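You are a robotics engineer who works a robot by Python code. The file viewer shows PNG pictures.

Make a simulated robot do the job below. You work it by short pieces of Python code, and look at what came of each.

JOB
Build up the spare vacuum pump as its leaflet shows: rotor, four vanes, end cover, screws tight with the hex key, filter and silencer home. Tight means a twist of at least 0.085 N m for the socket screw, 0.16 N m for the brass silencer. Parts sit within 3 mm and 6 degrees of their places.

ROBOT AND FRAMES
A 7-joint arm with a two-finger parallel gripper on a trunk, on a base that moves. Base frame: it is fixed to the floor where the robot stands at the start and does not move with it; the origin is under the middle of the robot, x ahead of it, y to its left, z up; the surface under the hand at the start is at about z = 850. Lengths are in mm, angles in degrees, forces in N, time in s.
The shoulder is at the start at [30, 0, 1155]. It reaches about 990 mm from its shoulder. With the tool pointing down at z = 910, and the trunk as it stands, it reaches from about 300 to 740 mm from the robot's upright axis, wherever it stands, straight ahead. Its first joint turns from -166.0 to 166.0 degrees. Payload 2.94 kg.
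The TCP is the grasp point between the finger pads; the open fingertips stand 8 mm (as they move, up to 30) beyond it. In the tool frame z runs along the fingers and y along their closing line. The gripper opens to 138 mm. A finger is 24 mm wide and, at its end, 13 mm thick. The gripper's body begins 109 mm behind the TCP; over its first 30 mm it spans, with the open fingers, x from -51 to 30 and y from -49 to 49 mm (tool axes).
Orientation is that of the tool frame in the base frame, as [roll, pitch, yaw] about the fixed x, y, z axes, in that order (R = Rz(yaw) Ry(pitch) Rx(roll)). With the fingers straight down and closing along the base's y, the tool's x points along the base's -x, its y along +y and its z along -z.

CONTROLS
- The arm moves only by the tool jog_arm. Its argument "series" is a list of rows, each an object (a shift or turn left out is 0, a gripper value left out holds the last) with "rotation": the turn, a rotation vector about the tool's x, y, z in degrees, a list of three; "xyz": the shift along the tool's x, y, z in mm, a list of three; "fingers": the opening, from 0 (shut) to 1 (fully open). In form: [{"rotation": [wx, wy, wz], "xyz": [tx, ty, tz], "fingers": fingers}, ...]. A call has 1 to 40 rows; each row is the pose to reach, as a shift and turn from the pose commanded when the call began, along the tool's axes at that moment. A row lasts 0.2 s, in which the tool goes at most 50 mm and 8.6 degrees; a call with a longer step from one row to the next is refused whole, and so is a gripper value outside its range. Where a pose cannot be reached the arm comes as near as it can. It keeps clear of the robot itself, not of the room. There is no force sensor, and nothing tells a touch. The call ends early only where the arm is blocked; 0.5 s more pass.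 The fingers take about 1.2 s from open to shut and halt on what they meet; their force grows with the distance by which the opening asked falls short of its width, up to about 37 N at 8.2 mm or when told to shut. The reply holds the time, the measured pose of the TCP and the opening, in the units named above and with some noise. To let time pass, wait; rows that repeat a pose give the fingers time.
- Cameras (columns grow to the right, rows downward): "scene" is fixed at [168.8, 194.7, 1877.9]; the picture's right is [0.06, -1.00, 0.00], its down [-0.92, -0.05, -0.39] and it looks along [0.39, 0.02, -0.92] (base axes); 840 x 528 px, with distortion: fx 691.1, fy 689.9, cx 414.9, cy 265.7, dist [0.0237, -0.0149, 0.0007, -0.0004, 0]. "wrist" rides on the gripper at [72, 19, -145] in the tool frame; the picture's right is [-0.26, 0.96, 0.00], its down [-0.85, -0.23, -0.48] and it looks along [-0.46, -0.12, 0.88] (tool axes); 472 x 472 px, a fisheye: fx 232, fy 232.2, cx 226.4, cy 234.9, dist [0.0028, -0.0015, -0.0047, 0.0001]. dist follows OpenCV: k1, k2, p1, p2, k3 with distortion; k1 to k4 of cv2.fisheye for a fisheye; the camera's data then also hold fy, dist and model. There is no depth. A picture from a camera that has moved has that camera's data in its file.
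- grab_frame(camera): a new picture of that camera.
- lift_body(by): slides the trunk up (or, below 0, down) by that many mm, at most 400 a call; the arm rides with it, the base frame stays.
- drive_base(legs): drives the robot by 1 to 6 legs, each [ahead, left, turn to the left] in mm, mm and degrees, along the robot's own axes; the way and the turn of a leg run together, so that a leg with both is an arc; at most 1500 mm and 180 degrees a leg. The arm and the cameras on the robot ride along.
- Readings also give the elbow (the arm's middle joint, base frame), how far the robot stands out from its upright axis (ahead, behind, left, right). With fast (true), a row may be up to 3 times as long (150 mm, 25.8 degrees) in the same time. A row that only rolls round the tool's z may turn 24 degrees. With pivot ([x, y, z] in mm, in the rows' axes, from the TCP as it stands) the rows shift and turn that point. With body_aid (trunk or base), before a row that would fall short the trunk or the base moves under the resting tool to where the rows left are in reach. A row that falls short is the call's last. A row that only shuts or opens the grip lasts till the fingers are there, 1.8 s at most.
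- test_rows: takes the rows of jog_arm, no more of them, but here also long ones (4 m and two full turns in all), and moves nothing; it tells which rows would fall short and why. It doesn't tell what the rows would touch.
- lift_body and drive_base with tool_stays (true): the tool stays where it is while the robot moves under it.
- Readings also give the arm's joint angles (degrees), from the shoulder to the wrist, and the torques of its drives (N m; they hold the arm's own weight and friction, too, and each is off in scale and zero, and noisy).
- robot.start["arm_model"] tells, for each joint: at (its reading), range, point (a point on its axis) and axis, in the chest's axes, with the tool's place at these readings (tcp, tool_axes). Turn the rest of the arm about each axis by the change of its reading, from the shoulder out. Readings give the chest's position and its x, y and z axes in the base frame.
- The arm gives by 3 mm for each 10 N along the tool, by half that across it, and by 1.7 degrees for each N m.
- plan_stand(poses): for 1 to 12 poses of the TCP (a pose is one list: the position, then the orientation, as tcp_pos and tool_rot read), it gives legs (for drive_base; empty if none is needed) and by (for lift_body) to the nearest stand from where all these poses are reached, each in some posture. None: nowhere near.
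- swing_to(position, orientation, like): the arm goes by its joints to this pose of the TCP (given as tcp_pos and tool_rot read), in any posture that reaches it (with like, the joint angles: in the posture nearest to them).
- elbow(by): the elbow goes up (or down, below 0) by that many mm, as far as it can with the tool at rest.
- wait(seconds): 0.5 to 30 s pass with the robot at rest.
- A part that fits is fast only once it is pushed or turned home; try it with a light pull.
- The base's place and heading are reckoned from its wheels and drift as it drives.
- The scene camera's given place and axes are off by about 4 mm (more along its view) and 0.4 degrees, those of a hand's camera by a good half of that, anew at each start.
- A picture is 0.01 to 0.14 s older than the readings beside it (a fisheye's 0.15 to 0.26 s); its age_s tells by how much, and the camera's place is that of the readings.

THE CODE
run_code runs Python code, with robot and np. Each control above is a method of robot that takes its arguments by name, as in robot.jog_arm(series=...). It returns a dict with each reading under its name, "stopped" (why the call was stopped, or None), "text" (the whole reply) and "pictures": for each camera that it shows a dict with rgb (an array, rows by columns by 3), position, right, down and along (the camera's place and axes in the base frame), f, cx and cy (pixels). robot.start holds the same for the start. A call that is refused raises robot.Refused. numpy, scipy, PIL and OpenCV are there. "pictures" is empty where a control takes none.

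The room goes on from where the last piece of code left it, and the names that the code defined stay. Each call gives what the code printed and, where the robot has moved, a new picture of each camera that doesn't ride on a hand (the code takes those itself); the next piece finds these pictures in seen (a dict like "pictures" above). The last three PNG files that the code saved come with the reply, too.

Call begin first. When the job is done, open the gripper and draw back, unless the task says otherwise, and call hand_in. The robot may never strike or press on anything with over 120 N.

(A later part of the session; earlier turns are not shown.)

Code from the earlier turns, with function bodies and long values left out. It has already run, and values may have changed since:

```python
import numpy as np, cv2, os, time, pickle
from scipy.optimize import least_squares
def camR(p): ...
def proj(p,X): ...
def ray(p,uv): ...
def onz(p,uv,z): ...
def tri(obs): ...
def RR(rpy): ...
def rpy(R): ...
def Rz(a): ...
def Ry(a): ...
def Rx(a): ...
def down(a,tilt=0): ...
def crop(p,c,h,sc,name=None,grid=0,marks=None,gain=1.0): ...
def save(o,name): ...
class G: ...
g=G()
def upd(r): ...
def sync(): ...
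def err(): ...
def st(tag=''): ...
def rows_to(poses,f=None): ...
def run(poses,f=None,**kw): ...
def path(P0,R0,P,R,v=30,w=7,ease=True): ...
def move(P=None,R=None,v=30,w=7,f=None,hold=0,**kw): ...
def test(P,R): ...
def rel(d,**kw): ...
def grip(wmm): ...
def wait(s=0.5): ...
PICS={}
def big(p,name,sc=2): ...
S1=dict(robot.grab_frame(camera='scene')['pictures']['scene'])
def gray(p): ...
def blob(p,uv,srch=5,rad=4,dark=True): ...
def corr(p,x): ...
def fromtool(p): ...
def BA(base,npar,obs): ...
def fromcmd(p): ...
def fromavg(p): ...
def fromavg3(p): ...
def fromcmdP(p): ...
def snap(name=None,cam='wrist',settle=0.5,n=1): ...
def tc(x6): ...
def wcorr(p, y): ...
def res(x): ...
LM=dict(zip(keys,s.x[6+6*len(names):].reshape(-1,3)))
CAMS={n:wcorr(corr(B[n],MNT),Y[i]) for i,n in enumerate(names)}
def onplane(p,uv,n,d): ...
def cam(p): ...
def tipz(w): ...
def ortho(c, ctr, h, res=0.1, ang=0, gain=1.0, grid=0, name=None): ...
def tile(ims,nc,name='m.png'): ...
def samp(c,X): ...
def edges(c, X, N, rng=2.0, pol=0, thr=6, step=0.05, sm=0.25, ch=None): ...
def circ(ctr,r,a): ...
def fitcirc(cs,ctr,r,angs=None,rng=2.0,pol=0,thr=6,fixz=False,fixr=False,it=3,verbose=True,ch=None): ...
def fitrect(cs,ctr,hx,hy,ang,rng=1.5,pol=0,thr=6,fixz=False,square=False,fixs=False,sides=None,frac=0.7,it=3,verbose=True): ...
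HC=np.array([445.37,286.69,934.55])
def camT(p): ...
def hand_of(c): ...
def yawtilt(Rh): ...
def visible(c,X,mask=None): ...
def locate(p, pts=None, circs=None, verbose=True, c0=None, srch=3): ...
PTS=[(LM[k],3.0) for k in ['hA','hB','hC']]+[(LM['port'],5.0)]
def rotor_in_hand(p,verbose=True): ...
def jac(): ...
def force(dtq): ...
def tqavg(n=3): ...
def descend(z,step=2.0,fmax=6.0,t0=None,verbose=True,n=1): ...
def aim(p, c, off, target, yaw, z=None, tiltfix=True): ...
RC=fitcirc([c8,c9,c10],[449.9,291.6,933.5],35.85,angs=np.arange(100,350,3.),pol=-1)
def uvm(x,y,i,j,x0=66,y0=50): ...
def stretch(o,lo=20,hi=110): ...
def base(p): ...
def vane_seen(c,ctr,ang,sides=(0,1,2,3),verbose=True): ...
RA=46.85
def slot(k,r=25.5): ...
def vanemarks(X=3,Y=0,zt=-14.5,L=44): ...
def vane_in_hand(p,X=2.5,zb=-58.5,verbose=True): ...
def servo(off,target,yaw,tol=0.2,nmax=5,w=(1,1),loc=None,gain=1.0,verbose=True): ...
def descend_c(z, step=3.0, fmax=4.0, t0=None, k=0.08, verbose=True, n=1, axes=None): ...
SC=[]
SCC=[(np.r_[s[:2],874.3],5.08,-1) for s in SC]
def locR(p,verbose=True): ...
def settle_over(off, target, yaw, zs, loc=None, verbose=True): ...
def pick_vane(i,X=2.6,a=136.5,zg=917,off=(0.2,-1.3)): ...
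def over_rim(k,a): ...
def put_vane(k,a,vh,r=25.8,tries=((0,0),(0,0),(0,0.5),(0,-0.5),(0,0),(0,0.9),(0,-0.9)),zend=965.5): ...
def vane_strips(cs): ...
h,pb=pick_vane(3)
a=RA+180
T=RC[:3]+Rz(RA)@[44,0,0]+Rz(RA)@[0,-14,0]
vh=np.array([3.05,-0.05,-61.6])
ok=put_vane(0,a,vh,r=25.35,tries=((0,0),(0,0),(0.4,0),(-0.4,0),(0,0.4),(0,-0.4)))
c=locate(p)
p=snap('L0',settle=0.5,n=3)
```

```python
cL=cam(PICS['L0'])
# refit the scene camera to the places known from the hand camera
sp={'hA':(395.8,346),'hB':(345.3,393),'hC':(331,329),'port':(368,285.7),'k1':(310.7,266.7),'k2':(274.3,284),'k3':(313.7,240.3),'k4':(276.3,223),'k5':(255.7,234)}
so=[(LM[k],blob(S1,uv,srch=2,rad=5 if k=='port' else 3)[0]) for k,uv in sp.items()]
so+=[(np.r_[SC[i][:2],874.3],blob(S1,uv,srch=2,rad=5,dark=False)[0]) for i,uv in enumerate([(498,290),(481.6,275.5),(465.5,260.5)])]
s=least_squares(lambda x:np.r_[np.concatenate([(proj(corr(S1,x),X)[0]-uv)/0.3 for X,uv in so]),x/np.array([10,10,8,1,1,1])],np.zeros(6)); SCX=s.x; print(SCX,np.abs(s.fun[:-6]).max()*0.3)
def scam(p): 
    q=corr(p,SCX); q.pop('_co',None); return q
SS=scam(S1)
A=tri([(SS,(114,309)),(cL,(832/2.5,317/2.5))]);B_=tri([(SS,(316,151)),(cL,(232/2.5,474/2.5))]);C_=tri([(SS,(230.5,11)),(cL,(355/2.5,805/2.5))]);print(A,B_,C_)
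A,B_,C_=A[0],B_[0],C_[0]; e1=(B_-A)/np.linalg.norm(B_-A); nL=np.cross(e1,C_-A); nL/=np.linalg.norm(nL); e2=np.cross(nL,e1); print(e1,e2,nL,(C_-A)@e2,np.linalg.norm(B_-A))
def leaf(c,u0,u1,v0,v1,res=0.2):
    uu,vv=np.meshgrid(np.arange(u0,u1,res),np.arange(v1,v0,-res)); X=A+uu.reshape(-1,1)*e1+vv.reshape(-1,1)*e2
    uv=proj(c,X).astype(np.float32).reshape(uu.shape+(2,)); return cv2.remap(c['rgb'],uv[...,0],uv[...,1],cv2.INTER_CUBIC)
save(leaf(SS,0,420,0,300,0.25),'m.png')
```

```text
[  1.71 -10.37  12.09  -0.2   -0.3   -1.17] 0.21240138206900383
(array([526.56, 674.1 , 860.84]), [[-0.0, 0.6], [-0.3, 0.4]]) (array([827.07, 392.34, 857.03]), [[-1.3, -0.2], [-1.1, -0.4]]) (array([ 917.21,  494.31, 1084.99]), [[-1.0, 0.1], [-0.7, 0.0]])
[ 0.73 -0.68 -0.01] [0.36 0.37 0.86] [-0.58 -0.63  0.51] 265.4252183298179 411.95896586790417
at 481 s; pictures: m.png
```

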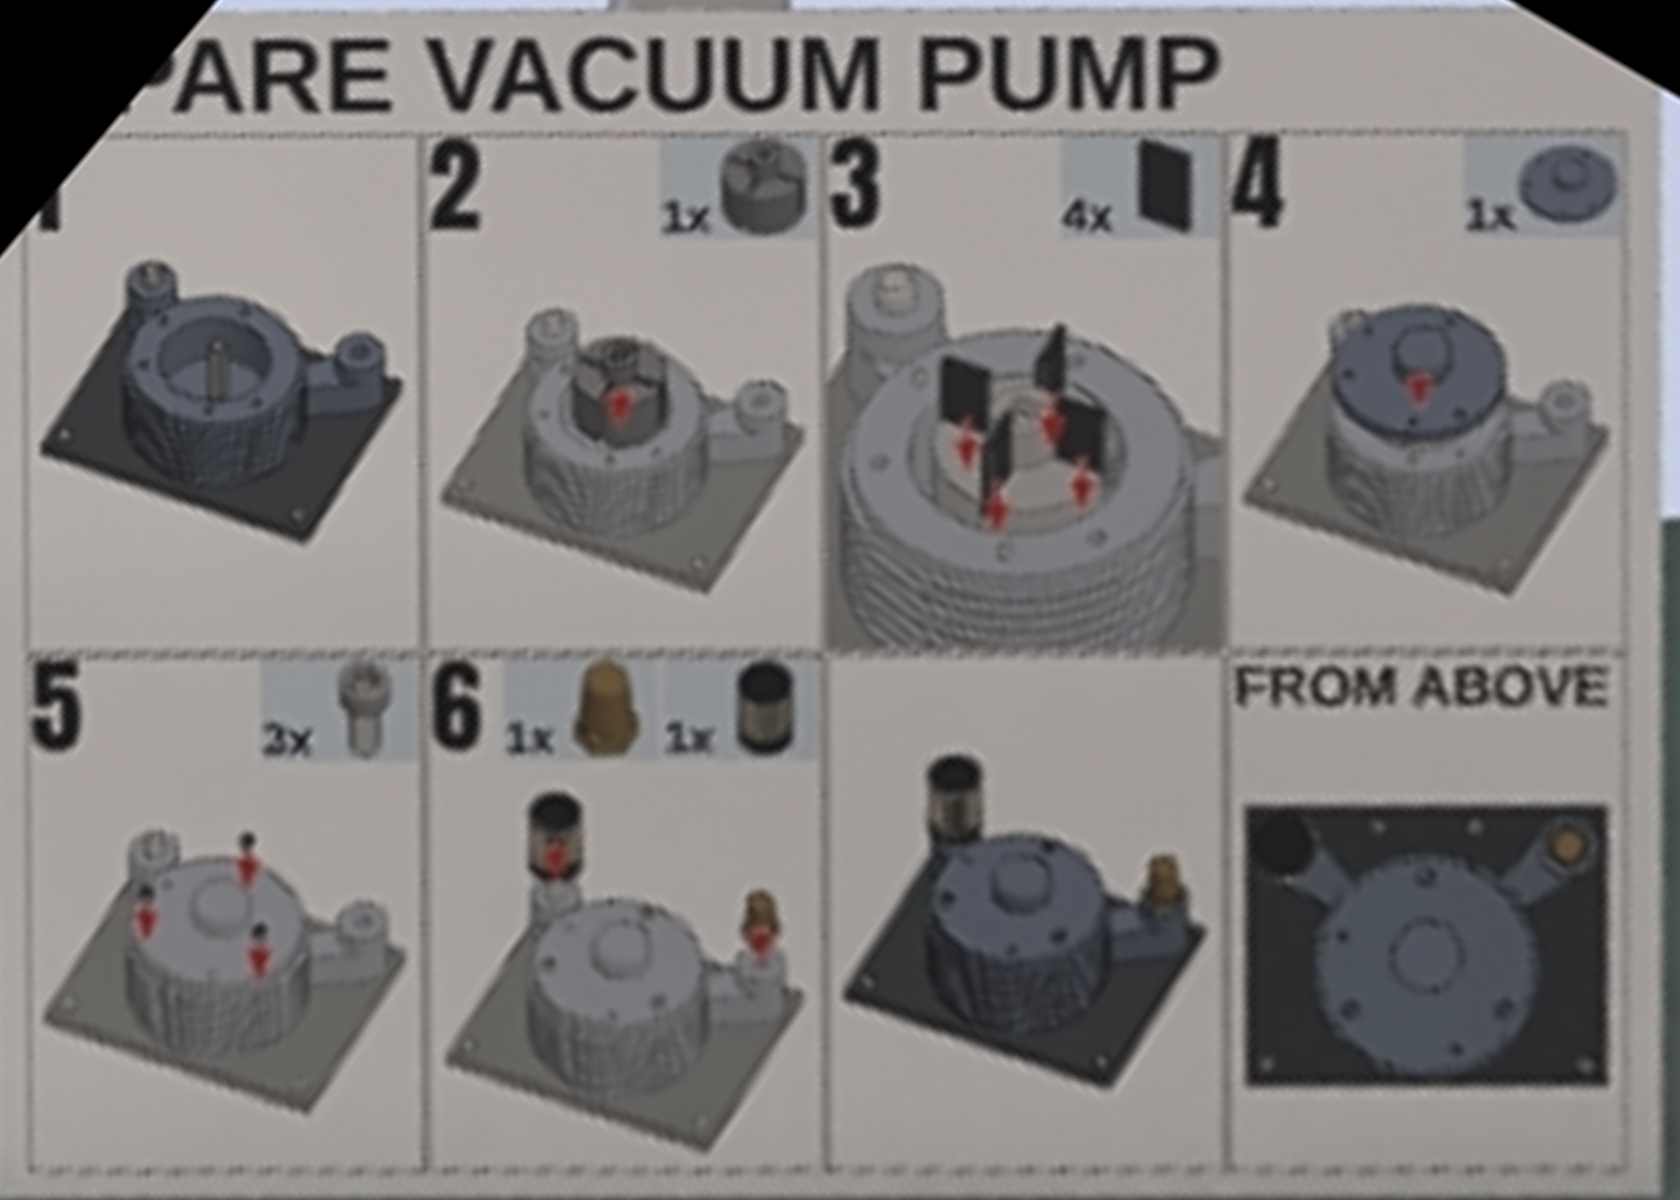

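```python
move([560,400,1030],down(48),w=6); st()
for n,P,R in [('k0',[600,470,985],down(48)),('k1',[610,440,960],down(10)),('k2',[626,428.7,960],down(85))]:
    t=test(P,R)
    if 'every row' not in t: print(n,t); continue
    move(P,R,w=7); snap(n,settle=0.5,n=2); st(n)
tile([crop(PICS[n],(236,180),(180,160),2,gain=1.3) for n in ['k0','k1','k2']],3)
```

```text
t 483.6 P [ 560.6  400.3 1029.8] rpy [179.8, -0.2, -131.8] w 137.8 e [ 0.6  0.3 -0.2] [-0.02  0.28  0.2 ] q [  7.4  46.1  29.2  67.6 -21.5  71.6  20. ] tq [ -0.62 -21.07   2.78  -7.48   0.1    0.07  -0.04] cz 1156.0 
k0 t 486.4 P [600.1 471.2 985.2] rpy [179.8, -0.2, -131.8] w 137.8 e [0.1 1.2 0.2] [-0.02  0.28  0.2 ] q [ -1.9  66.3  26.1  34.3 -23.7  82.6  15.3] tq [ -0.33 -24.96   2.01  -7.5    0.06   0.02   0.  ] cz 1156.0 
k1 t 489.6 P [609.3 440.2 960.5] rpy [179.9, -0.2, -169.8] w 137.8 e [-0.7  0.2  0.5] [0.06 0.21 0.2 ] q [  1.6  61.2  22.   48.1 -19.8  73.6  52.3] tq [ -0.32 -24.37   2.29  -7.81   0.02   0.01  -0.01] cz 1155.7 
k2 t 493.7 P [626.7 430.2 959.5] rpy [179.8, -0.1, -95.0] w 137.8 e [ 0.7  1.5 -0.5] [-0.08  0.21 -0.  ] q [  6.8  63.3  32.2  47.2 -29.3  75.7 -20.9] tq [ -0.35 -24.4    3.25  -7.13   0.04   0.03  -0.03] cz 1155.7
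at 494 s; pictures: scene
```

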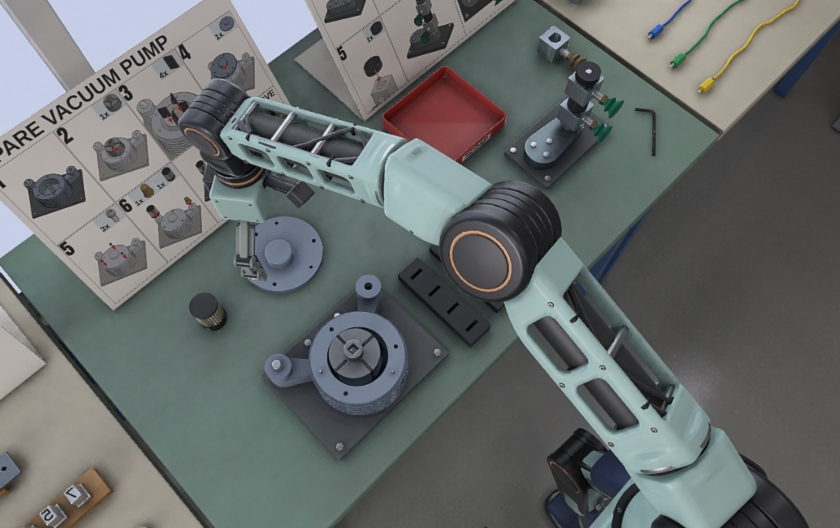

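```python
KP=[(LM[k],3.2 if k in('k2','k3','k5') else 2.6) for k in ['k1','k2','k3','k4','k5']]
CK={n:locate(PICS[n],pts=KP+PTS,circs=[]) for n in ['k0','k1','k2']}
tile([crop(PICS[n],(236,180),(180,160),1.7,gain=1.3) for n in ['k0','k1','k2']],3,'a.png')
KC=np.mean([LM[k] for k in ('k2','k3','k5')],0); print(KC)
for k in ['k1','k2','k3','k4','k5']: d=LM[k]-KC; print(k,np.hypot(*d[:2]).round(2),np.degrees(np.arctan2(d[1],d[0])).round(2))
cs=list(CK.values())+[CAMS[n] for n in ('c2','c3','c4','c6')]
fitcirc(cs,KC,66)
boss=fitcirc(cs,[626.1,428.7,880],20,rng=4)
tile([ortho(CK[n],boss[:3],30,res=0.12,grid=5) for n in CK]+[ortho(CK[n],KC,72,res=0.288,grid=10) for n in CK],3,'b.png')
```

```text
locate: holes 7 edge 0 res 0.36 dy [-0.32 -0.84  0.69 -0.02  0.1   0.02] P-Pc [-0.55 -0.26  0.47] yaw,tilt 48.13392906844045 [0.35 0.04]
locate: holes 7 edge 0 res 0.49 dy [-0.38 -0.35  0.35 -0.03 -0.01 -0.03] P-Pc [-0.73 -0.14  0.4 ] yaw,tilt 10.061106364091565 [0.2 0. ]
locate: holes 7 edge 0 res 0.46 dy [-0.   -0.11  0.81  0.04 -0.    0.07] P-Pc [-0.05  0.33  0.28] yaw,tilt 85.12205923725617 [0.17 0.03]
[632.59 428.08 859.8 ]
k1 54.74 -115.02
k2 54.72 174.99
k3 54.73 -65.0
k4 54.84 14.99
k5 54.72 55.0
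circle [632.6  428.02 859.75  65.82] n 629 med 0.149
circle [626.06 429.01 878.27  21.51] n 595 med 0.299
at 494 s; pictures: a.png, b.png
```

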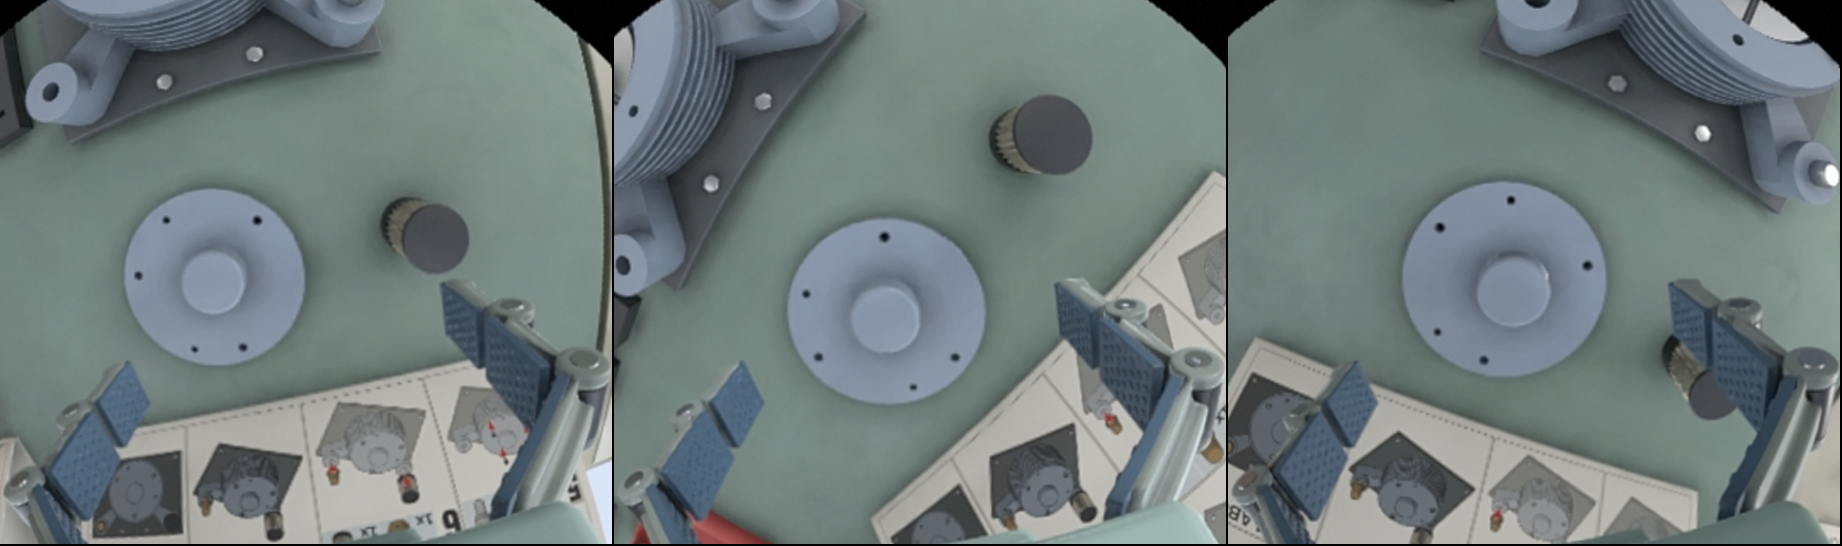

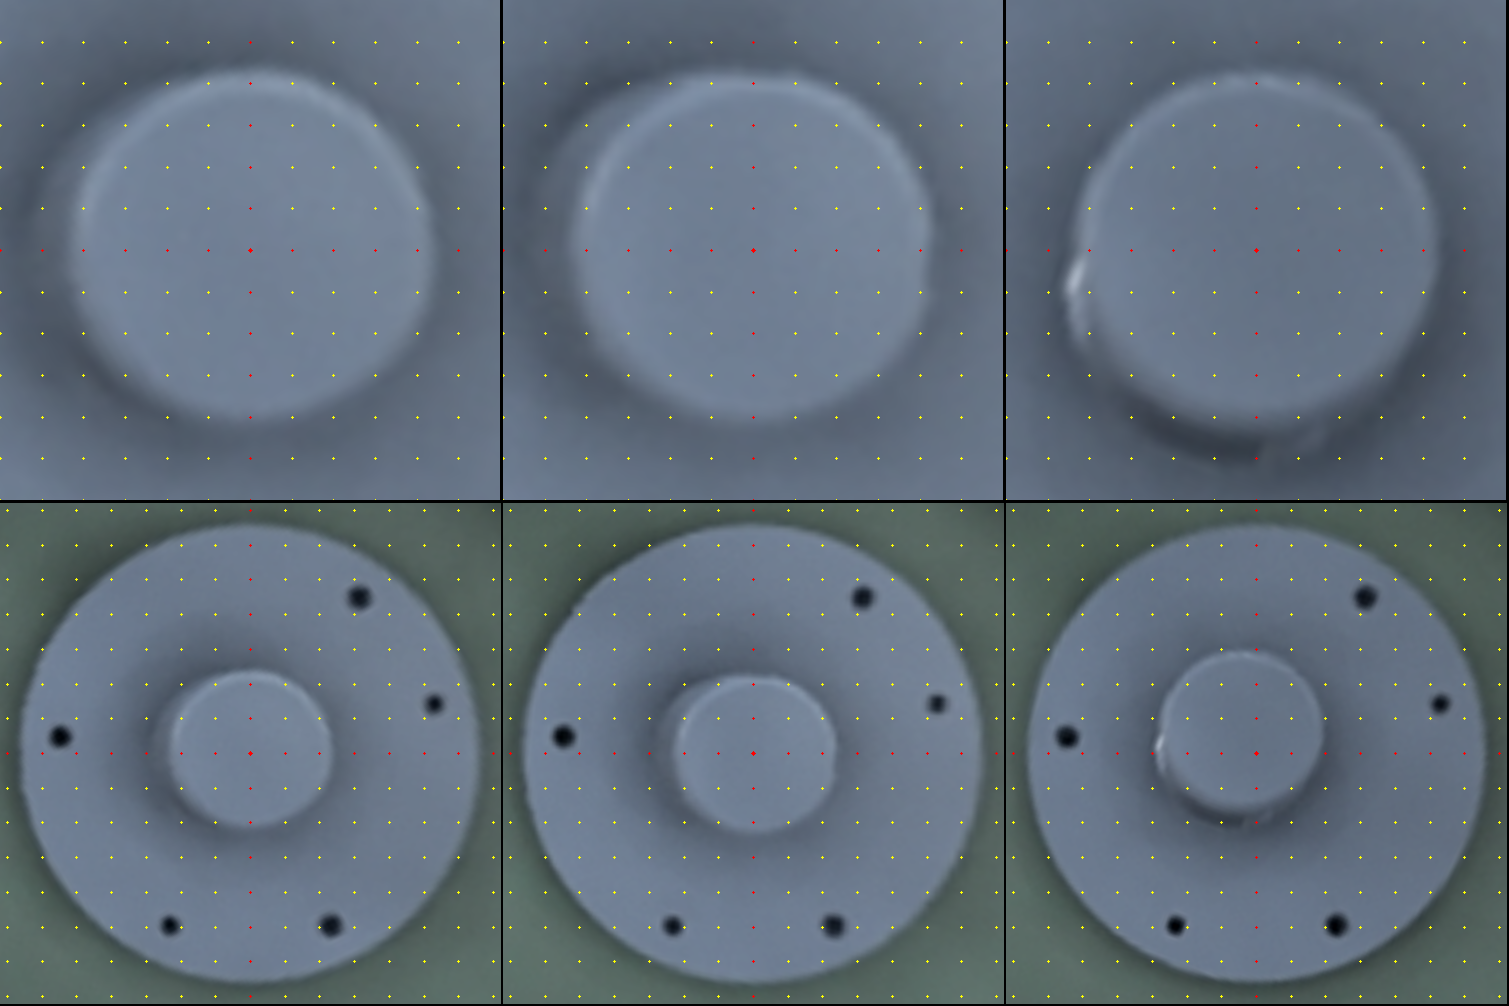

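```python
cs=[CAMS[n] for n in ('c0','c1','c2','c3','c4','c5','c7','c9','p1')]
PB=fitcirc(cs,LM['port'],17,rng=3,pol=-1)
cs2=[CAMS[n] for n in ('c0','c1','c3','c4','c5','c6','c7','c8','p1')]
SB=fitcirc(cs2,[432.9,400.9,909.8],17,rng=3)
tile([ortho(c,[432.9,400.9,909.8],26,res=0.15,grid=5) for c in cs2[:5]]+[ortho(c,[432.9,400.9,926],26,res=0.15,grid=5) for c in cs2[:5]]+[ortho(c,LM['port'],26,res=0.15,grid=5) for c in cs[:5]],5,'a.png')
BS=KC+Rz(175)@[6.5,0,0]; print(BS)
grip(62); move([BS[0],BS[1],915],down(85),v=10)
p=snap('k3',settle=0.5); c=locate(p,pts=KP,circs=[]); P,Rh=hand_of(c); print(Rh.T@(BS-P))
move(np.r_[g.Pc[:2]+0.6*(BS-P)[:2],893.5],v=5)
p=snap('k4',settle=0.5); c=locate(p,pts=KP,circs=[]); P,Rh=hand_of(c); print(Rh.T@(BS-P)); st()
big(p,'w.png')
```

```text
circle [560.18 280.84 909.71  18.93] n 808 med 0.15
circle [433.05 401.42 909.88  18.87] n 712 med 0.202
[626.12 428.64 859.8 ]
locate: holes 3 edge 0 res 0.27 dy [-0.28 -1.   -0.27 -0.02  0.01  0.04] P-Pc [-0.67 -0.98 -0.47] yaw,tilt 85.06534615092482 [0.19 0.03]
[  1.09  -0.76 -54.73]
locate: holes 3 edge 0 res 0.26 dy [-0.07 -0.29  0.    0.01  0.    0.04] P-Pc [-0.53 -0.24 -0.44] yaw,tilt 85.04606654645359 [0.19 0.07]
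[ -0.28  -0.27 -33.26]
 t 499.6 P [626.5 429.7 892.5] rpy [179.8, -0.1, -95.0] w 62.1 e [-0.02  0.47 -1.  ] [-0.08  0.21 -0.  ] q [  7.3  68.3  32.4  49.4 -32.   69.4 -19.4] tq [ -0.19 -24.9    3.4   -6.72   0.04   0.01  -0.01] cz 1156.5
at 500 s; pictures: scene, a.png, w.png
```

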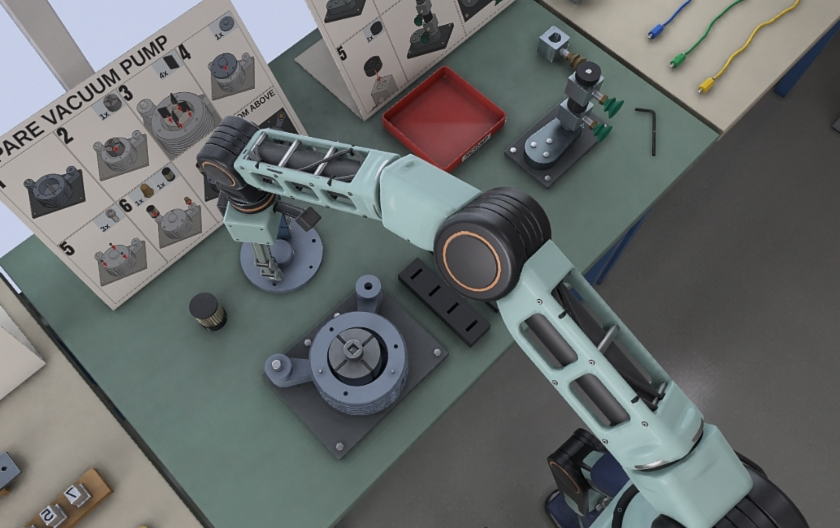

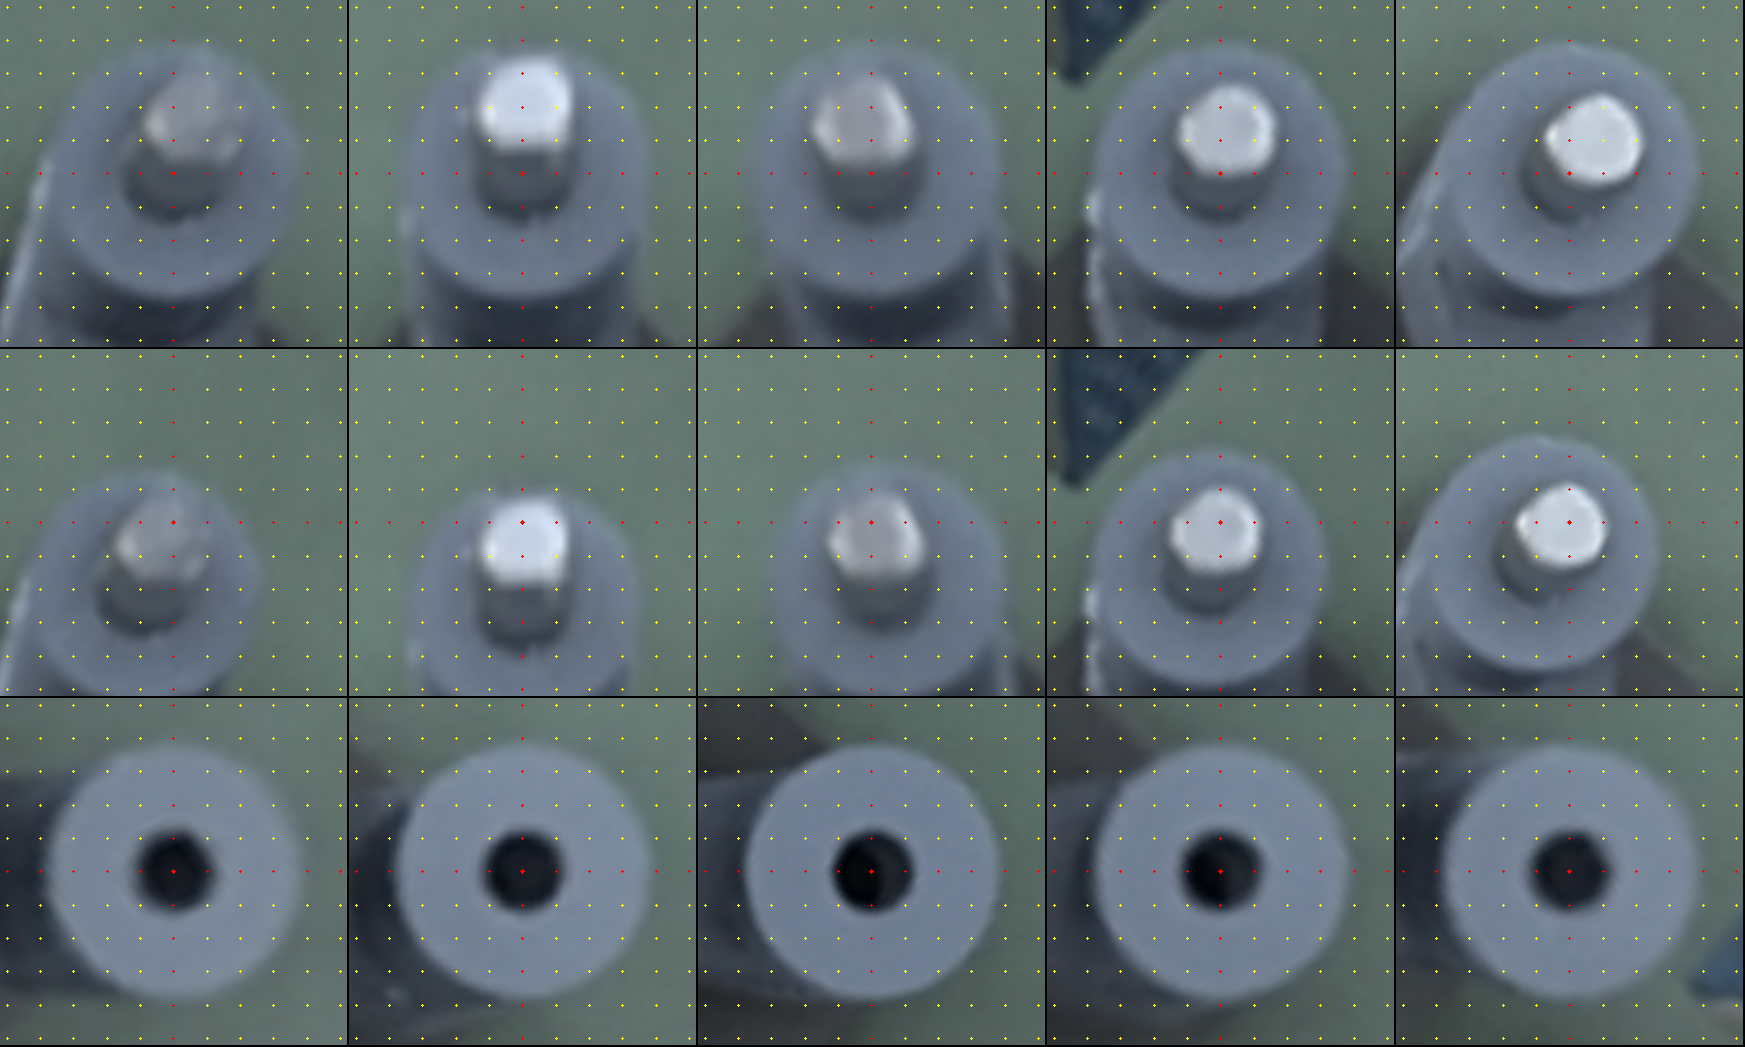

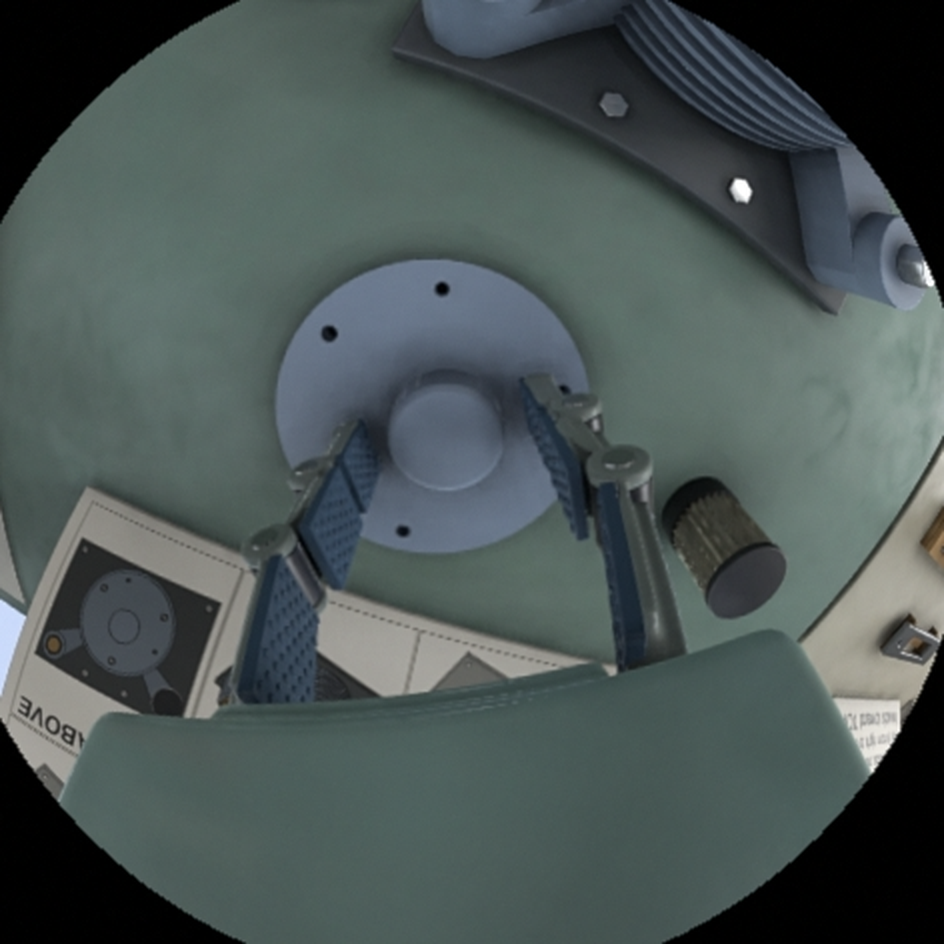

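```python
h8=r'''
KH=[(0,3.2),(120,3.2),(240,3.2),(70,2.6),(200,2.6)]   # angle from the boss direction, hole radius
def cover_pose(c,x0,verbose=True,prior=(3,3,3,1,1,3),rim=np.arange(0,360,3.)):
    # x = centre of top face (3), tilt x, tilt y, yaw of the boss direction
    x=np.array(x0,float); M=lambda x: Rx(x[3])@Ry(x[4])@Rz(x[5])
    for it in range(3):
        ob=[]
        for an,r_ in KH:
            L=Rz(an)@[54.75,0,0]; X=x[:3]+M(x)@L
            if not visible(c,X[None])[0]: continue
            rp=r_*232/np.linalg.norm(X-c['position']); b=blob(c,proj(c,X)[0],srch=3 if it==0 else 1,rad=int(np.ceil(rp*1.15+1)))
            if b is not None and b[1]>20 and b[2]<b[1]*0.14 and 0.6<b[3]/rp<1.25: ob.append((L,b[0]))
        L,N=circ([0,0,0],65.82,rim); X=x[:3]+L@M(x).T; v=visible(c,X); E,ok,m=edges(c,X[v],(N@M(x).T)[v],2 if it==0 else 1,0,6); uv=proj(c,E[ok]); D=ray(c,uv)
        def res(y):
            Mm=M(y); r=[(y-x0)/np.array(prior)]+[(proj(c,y[:3]+Mm@L)[0]-u)/0.1 for L,u in ob]
            n=Mm[:,2]; Q=c['position']+D*(((y[:3]-c['position'])@n)/(D@n))[:,None]; r.append((np.linalg.norm(Q-y[:3],axis=1)-65.82)/0.35)
            return np.concatenate(r)
        s=least_squares(res,x,loss='cauchy',f_scale=1.5); x=s.x
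    if verbose: print('cover',x,'holes',len(ob),'edge',len(uv),'res',np.median(np.abs(s.fun[6:])).round(2))
    return x
'''
open('h8.py','w').write(h8); exec(h8)
x0=[-0.28,-6.8,-33.26,0,0,90]
cover_pose(camT(p),x0)
t0=tqavg(2); grip(0); st(); p=snap('k5',settle=0.5); kx=cover_pose(camT(p),x0)
rel([0,0,10],v=4); print('F',force(tqavg(2)-t0)); rel([0,0,30],v=10); p=snap('k6',settle=0.5,n=2); kx=cover_pose(camT(p),kx)
move([g.Pc[0]-20,g.Pc[1]-20,1030],v=15); p=snap('k7',settle=0.5,n=2); kx=cover_pose(camT(p),kx); st(); big(p,'w.png')
```

```text
cover [ -0.21  -6.79 -33.43  -0.2    0.08  89.92] holes 3 edge 102 res 0.29
 t 501.7 P [626.6 429.7 892.6] rpy [179.8, -0.1, -95.0] w 44.0 e [ 0.08  0.47 -0.9 ] [-0.08  0.21 -0.  ] q [  7.3  68.3  32.4  49.4 -32.   69.4 -19.4] tq [ -0.25 -24.25   3.52  -7.02   0.06   0.26  -0.04] cz 1156.5 
cover [ -0.23  -6.56 -33.59  -0.17   0.    89.93] holes 3 edge 104 res 0.29
F [-0.01  0.03 -4.09]
cover [ -0.14  -6.57 -33.52  -0.18   0.2   89.94] holes 3 edge 102 res 0.29
cover [ -0.03  -6.64 -33.2    0.27   0.53  90.01] holes 3 edge 103 res 0.43
 t 510.5 P [ 606.8  409.7 1028.4] rpy [179.7, -0.1, -95.0] w 44.0 e [ 0.28  0.47 -1.6 ] [-0.07  0.31 -0.  ] q [ 10.1  54.5  36.3  54.6 -29.2  78.7 -18.6] tq [ -0.12 -25.6    4.12  -8.38   0.02   0.01  -0.03] cz 1155.8
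at 510 s; pictures: scene, w.png
```

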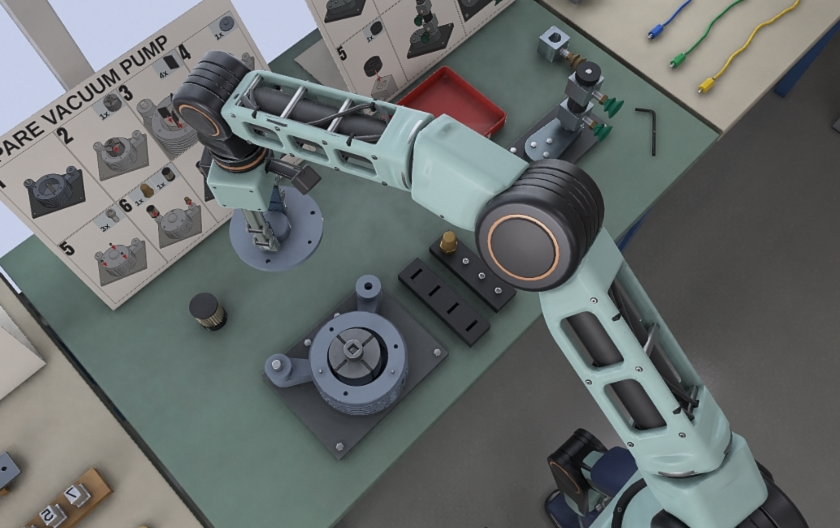

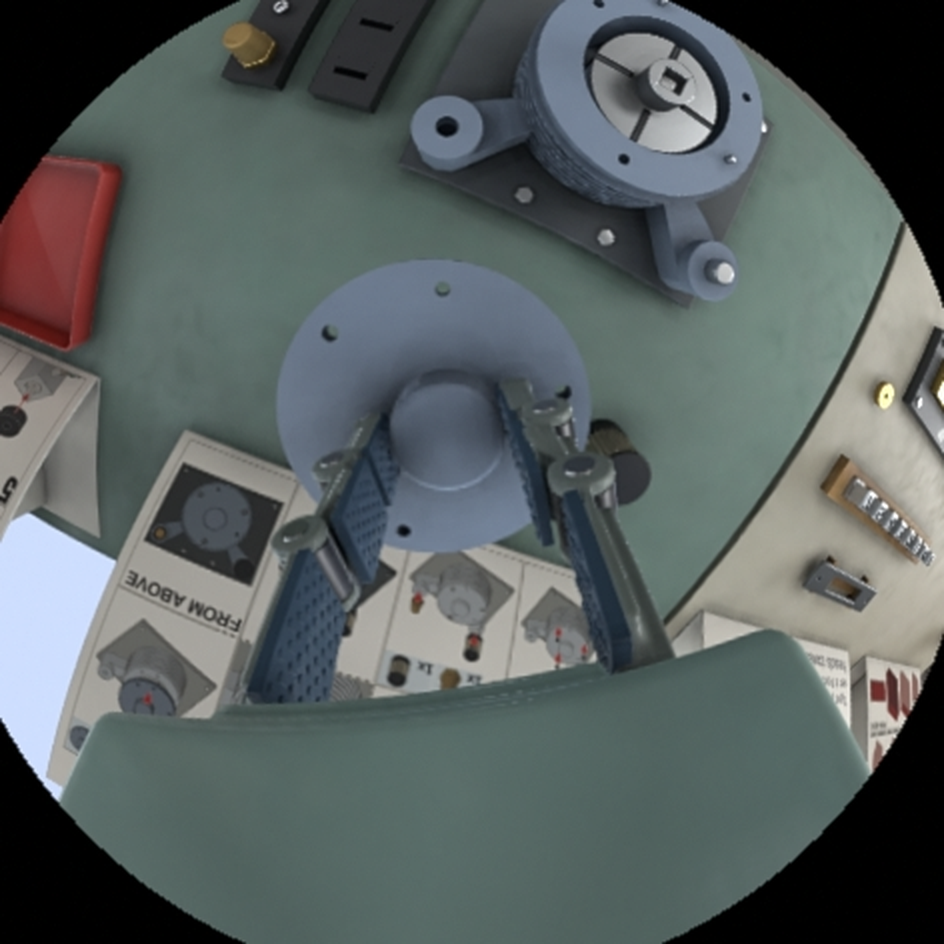

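```python
kx=np.array([-0.15,-6.57,-33.5,0,0,89.95]); a=46.65-89.95; T=HC-Rz(a)@kx[:3]
move([T[0]+60,T[1]+50,1040],down(20),v=20,w=6); move([T[0],T[1],1040],down(a),v=20,w=6); move([T[0],T[1],1010],v=8)
p=snap('k8',settle=0.5,n=2); st(); cover_pose(camT(p),kx)
PC2=[(np.r_[PB[:2],909.75],18.92,-1),(np.r_[SB[:2],909.85],18.88,0)]
c=locate(p,pts=[PTS[3]],circs=PC2); big(p,'w.png')
```

```text
t 519.7 P [ 451.8  292.5 1008.3] rpy [-179.7, -0.3, 136.8] w 44.0 e [ 1.82  1.13 -1.7 ] [-0.01  0.42  0.1 ] q [ -1.2  22.8  13.5 106.9  -6.2  51.2 107.9] tq [ -0.36 -16.99   0.83  -8.19   0.02   0.03  -0.02] cz 1155.4 
cover [ -0.28  -6.49 -33.15  -0.33   0.25  89.98] holes 4 edge 103 res 0.55
locate: holes 0 edge 72 res 0.29 dy [ 0.73 -0.04  0.67  0.02 -0.01 -0.05] P-Pc [ 1.46  0.7  -0.7 ] yaw,tilt -43.28502920387427 [ 0.33 -0.04]
at 520 s; pictures: scene, w.png
```

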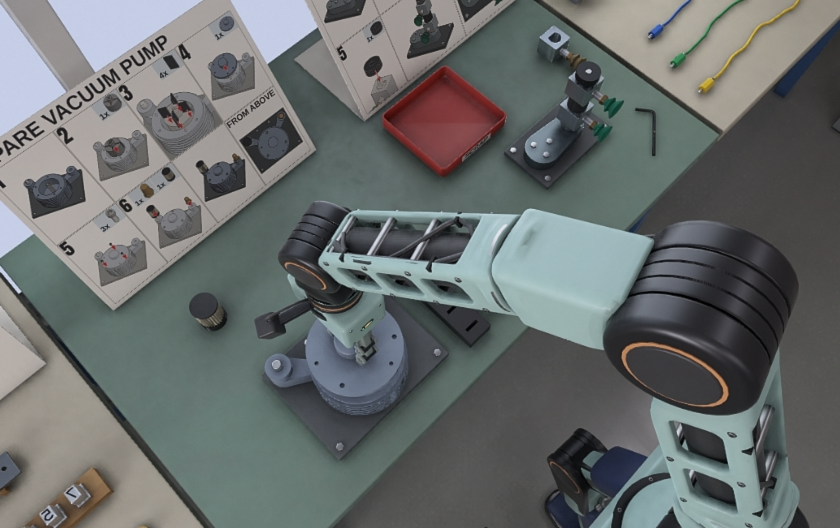

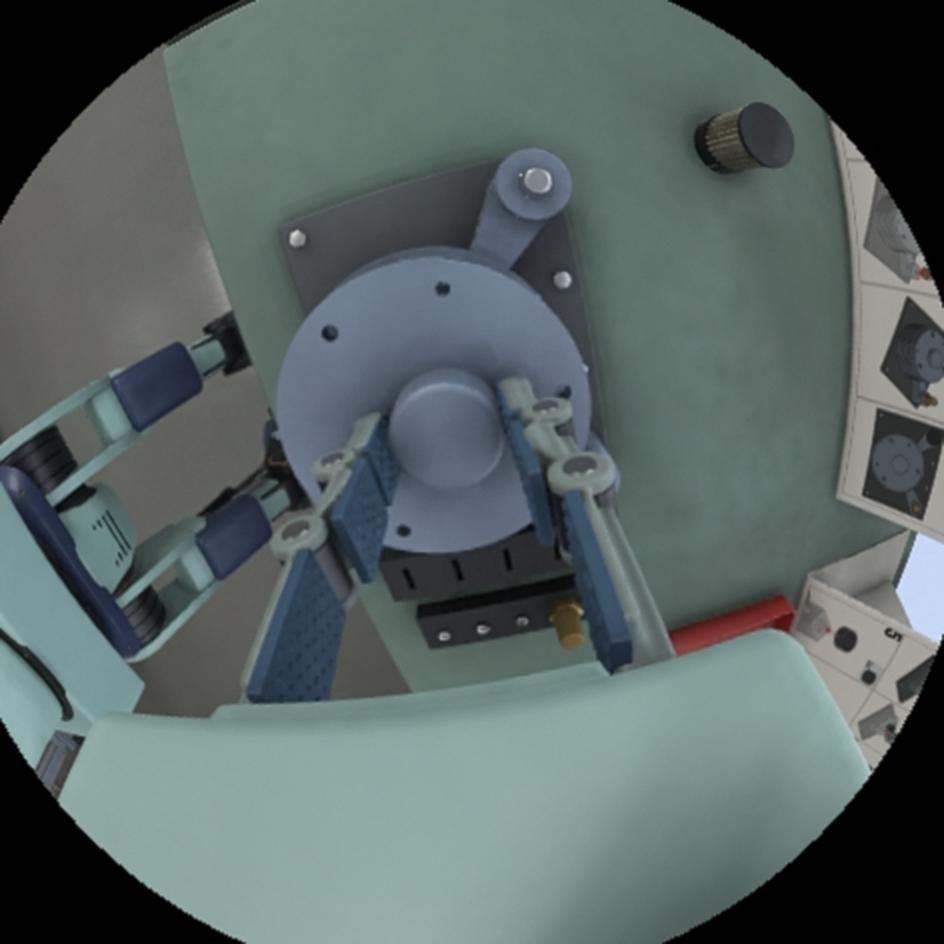

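```python
b1=tri([(c,(297/2,238.5/2)),(CAMS['c0'],(282.5,121)),(CAMS['c2'],(1190-944,247))])
b2=tri([(c,(562/2,280/2)),(CAMS['c2'],(1099-944,171)),(CK['k2'],((1703-1228)/1.7+56,133/1.7+20))])
b3=tri([(CAMS['c0'],(126,163.5)),(CAMS['c2'],(1241-944,105))]); b4=tri([(CAMS['c2'],(1103-944,125)),(CK['k2'],((1617-1228)/1.7+56,83/1.7+20))])
print(b1,b2,b3,b4)
BOLT=[]
for b,ns in [(b1,['p1','c0','c1','c2','c3','c4','c5','c6','c7']),(b2,['c2','c5','c6','c7']),(b3,['p1','c0','c1','c2','c3','c4','c5']),(b4,['c2','c3'])]:
    cs=[CAMS[n] for n in ns]+([CK[n] for n in CK] if b is b2 or b is b4 else [])
    BOLT.append(fitcirc(cs,b[0],5.5,pol=-1,angs=np.arange(0,360,10.)))
BC=[(b[:3],b[3],-1) for b in BOLT]
def locK(p,verbose=False): return locate(p,pts=[],circs=[PC2[1]]+BC[:2]+SCC,verbose=verbose)
c=locK(p,True)
koff=np.r_[kx[:2],-43.3]
Pc,D=settle_over(koff,HC,a,[1008,1004,1000,996,993],loc=locK); print(Pc,D)
```

```text
(array([331.79, 309.39, 867.03]), [[-0.3, 0.0], [0.0, 0.1], [-0.1, -0.1]]) (array([481.59, 368.52, 861.64]), [[-2.7, -0.4], [-3.3, 0.3], [-1.4, -1.7]]) (array([474.98, 175.02, 865.52]), [[-0.1, -0.0], [-0.1, 0.0]]) (array([526.13, 329.34, 864.37]), [[0.0, -0.1], [0.1, 0.1]])
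circle [331.2  309.54 865.17   5.11] n 324 med 0.2
circle [483.11 370.32 865.54   5.07] n 240 med 0.17
circle [474.74 174.32 865.13   5.16] n 252 med 0.245
circle [526.69 329.38 865.78   5.1 ] n 180 med 0.155
locate: holes 0 edge 135 res 0.52 dy [ 0.84  0.13  0.65 -0.03 -0.04  0.05] P-Pc [ 1.58  0.87 -0.71] yaw,tilt -43.19142434410992 [0.3  0.01]
  e(along,across) [ -0.23   1.12 964.34] yaw -43.18 tilt [0.37 0.02]
  e(along,across) [ -0.42   0.08 960.52] yaw -43.20 tilt [0.37 0.07]
  e(along,across) [  0.5   -0.11 956.51] yaw -43.13 tilt [0.46 0.05]
  e(along,across) [  0.85  -0.52 953.01] yaw -43.17 tilt [ 0.38 -0.  ]
  e(along,across) [ -0.01  -0.57 950.24] yaw -43.20 tilt [0.31 0.06]
[449.42 290.68 993.  ] [ -4.05  -3.99 -43.28]
at 526 s; pictures: scene
```

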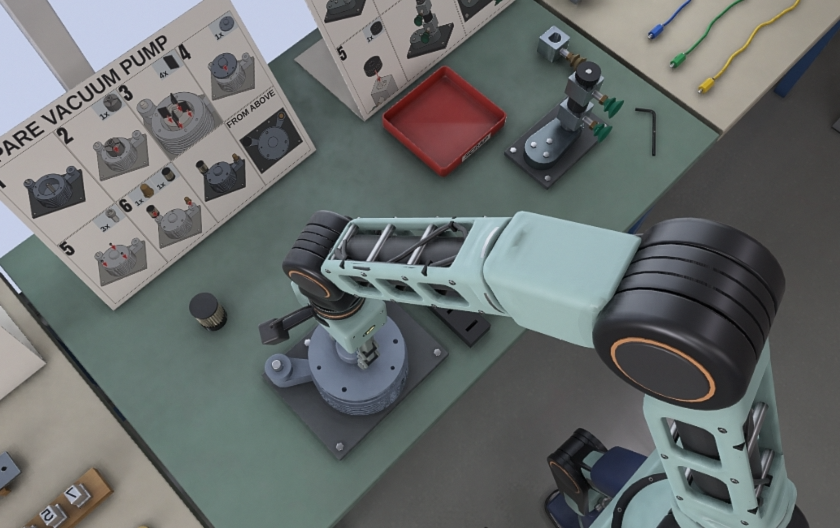

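```python
move(Pc,Rz(-0.1)@Ry(-0.25)@g.Rc); t0=tqavg(3)
hit=descend_c(974,step=1.5,fmax=7,t0=t0,k=0.05)
p=snap('k9',settle=0,n=2); st(); c=locK(p,True); P,Rh=hand_of(c); kk=cover_pose(camT(p),kx); print('cover bottom',P+Rh@np.r_[kk[:2],kk[2]-9.8]-HC)
crop(p,(220,200),(100,90),5,'m.png',gain=1.3);
```

```text
z 991.5 ez -0.3 F [ 0.03 -0.06 -0.17]
z 990.0 ez -0.5 F [-0.02 -0.07 -0.44]
z 988.5 ez -0.5 F [ 0.03  0.07 -0.38]
z 987.0 ez -0.8 F [ 0.33  0.12 -0.38]
z 985.5 ez -0.5 F [ 0.09 -0.02 -0.19]
z 984.0 ez -0.7 F [-0.96 -0.1  -0.42]
z 982.5 ez 0.6 F [-0.76  1.29  0.32]
z 981.0 ez -0.1 F [-2.12  1.98 -0.79]
z 979.5 ez -1.1 F [-0.72  0.23  0.17]
z 978.0 ez -0.5 F [-0.04  0.26 -0.08]
z 976.5 ez 1.0 F [-0.54  2.59  3.02]
z 975.0 ez 3.3 F [-0.42  1.5   5.37]
z 974.0 ez 4.2 F [-0.68 -0.32  9.77]
 t 540.9 P [449.6 290.8 978.2] rpy [180.0, 0.1, 136.7] w 44.0 e [ 0.43 -0.27  4.2 ] [-0.07  0.18  0.1 ] q [ -2.4  25.4  12.5 109.   -7.4  46.4 109.2] tq [ -0.25 -13.33   0.28  -5.39  -0.15  -0.11  -0.03] cz 1155.1 
locate: holes 0 edge 103 res 0.43 dy [ 0.5  -0.02  0.29 -0.02 -0.02  0.05] P-Pc [ 0.94 -0.32  4.45] yaw,tilt -43.21698156932798 [-0.07  0.06]
cover [ -0.38  -6.47 -33.46   0.05  -0.08  90.12] holes 5 edge 104 res 0.55
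cover bottom [ 0.09 -0.44  0.64]
at 541 s; pictures: scene, m.png
```

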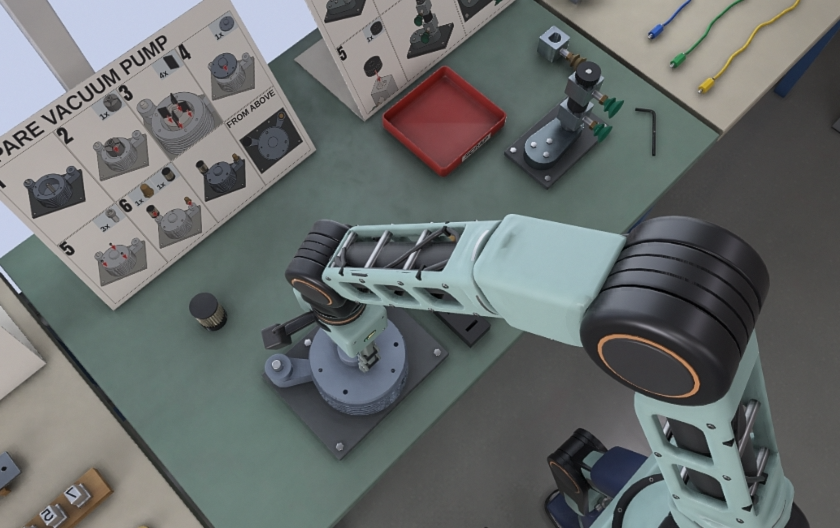

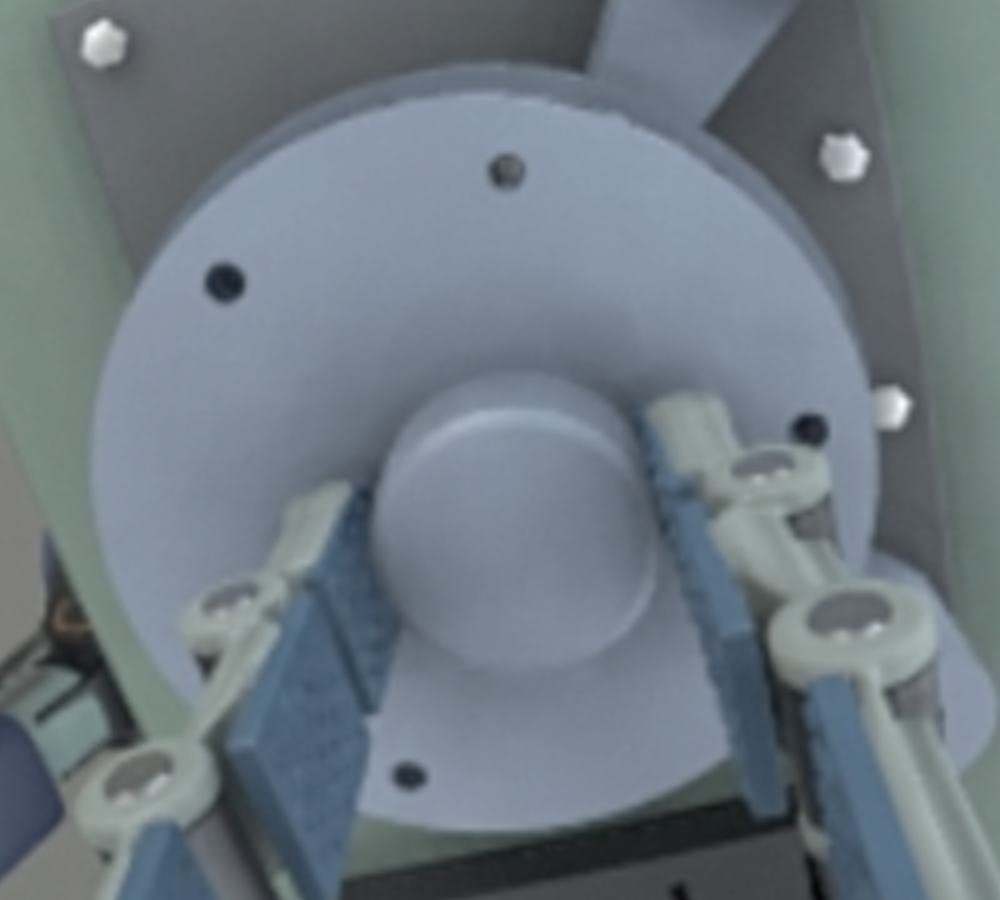

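```python
rel([0,0,-2],v=2); print(force(tqavg(1)-t0),g.P); rel([0,0,4.5],v=2); grip(70); move([g.Pc[0],g.Pc[1],1010],v=8); grip(120)
def locP(p,verbose=False): return locate(p,pts=[PTS[3]],circs=PC2+BC,verbose=verbose)
KV=[]
for n,aa in [('kv0',-43),('kv1',47),('kv2',137)]:
    move([445,287,1005],down(aa),w=8); p=snap(n,settle=0.5,n=2); c=locP(p,True); KV.append(c)
    cover_pose(c,[445.37,286.69,944.5,0,0,46.65],prior=(3,3,3,.2,.2,3))
tile([ortho(c,[445.37,286.69,944.5],72,res=0.24,ang=46.65,grid=10) for c in KV],3)
```

```text
[-1.71 -1.4  15.16] [449.6 290.8 978.1]
locate: holes 1 edge 162 res 0.42 dy [ 0.1   0.33  0.24  0.09  0.03 -0.03] P-Pc [0.65 0.25 0.36] yaw,tilt -43.268504692717585 [-0.13 -0.02]
cover [445.16 286.26 944.48  -0.04  -0.05  46.63] holes 5 edge 120 res 0.42
locate: holes 1 edge 113 res 0.44 dy [ 0.38  0.6   0.33 -0.01  0.    0.02] P-Pc [0.49 0.84 0.38] yaw,tilt 46.95971974836696 [0.09 0.11]
cover [445.04 286.54 944.44  -0.09  -0.05  46.66] holes 5 edge 120 res 0.29
locate: holes 1 edge 133 res 0.43 dy [ 0.23  0.39  0.43  0.12 -0.01 -0.  ] P-Pc [0.68 0.56 0.09] yaw,tilt 137.02686444324075 [-0.01 -0.11]
cover [444.86 286.21 944.63   0.09  -0.16  46.64] holes 5 edge 120 res 0.3
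at 557 s; pictures: scene, m.png
```

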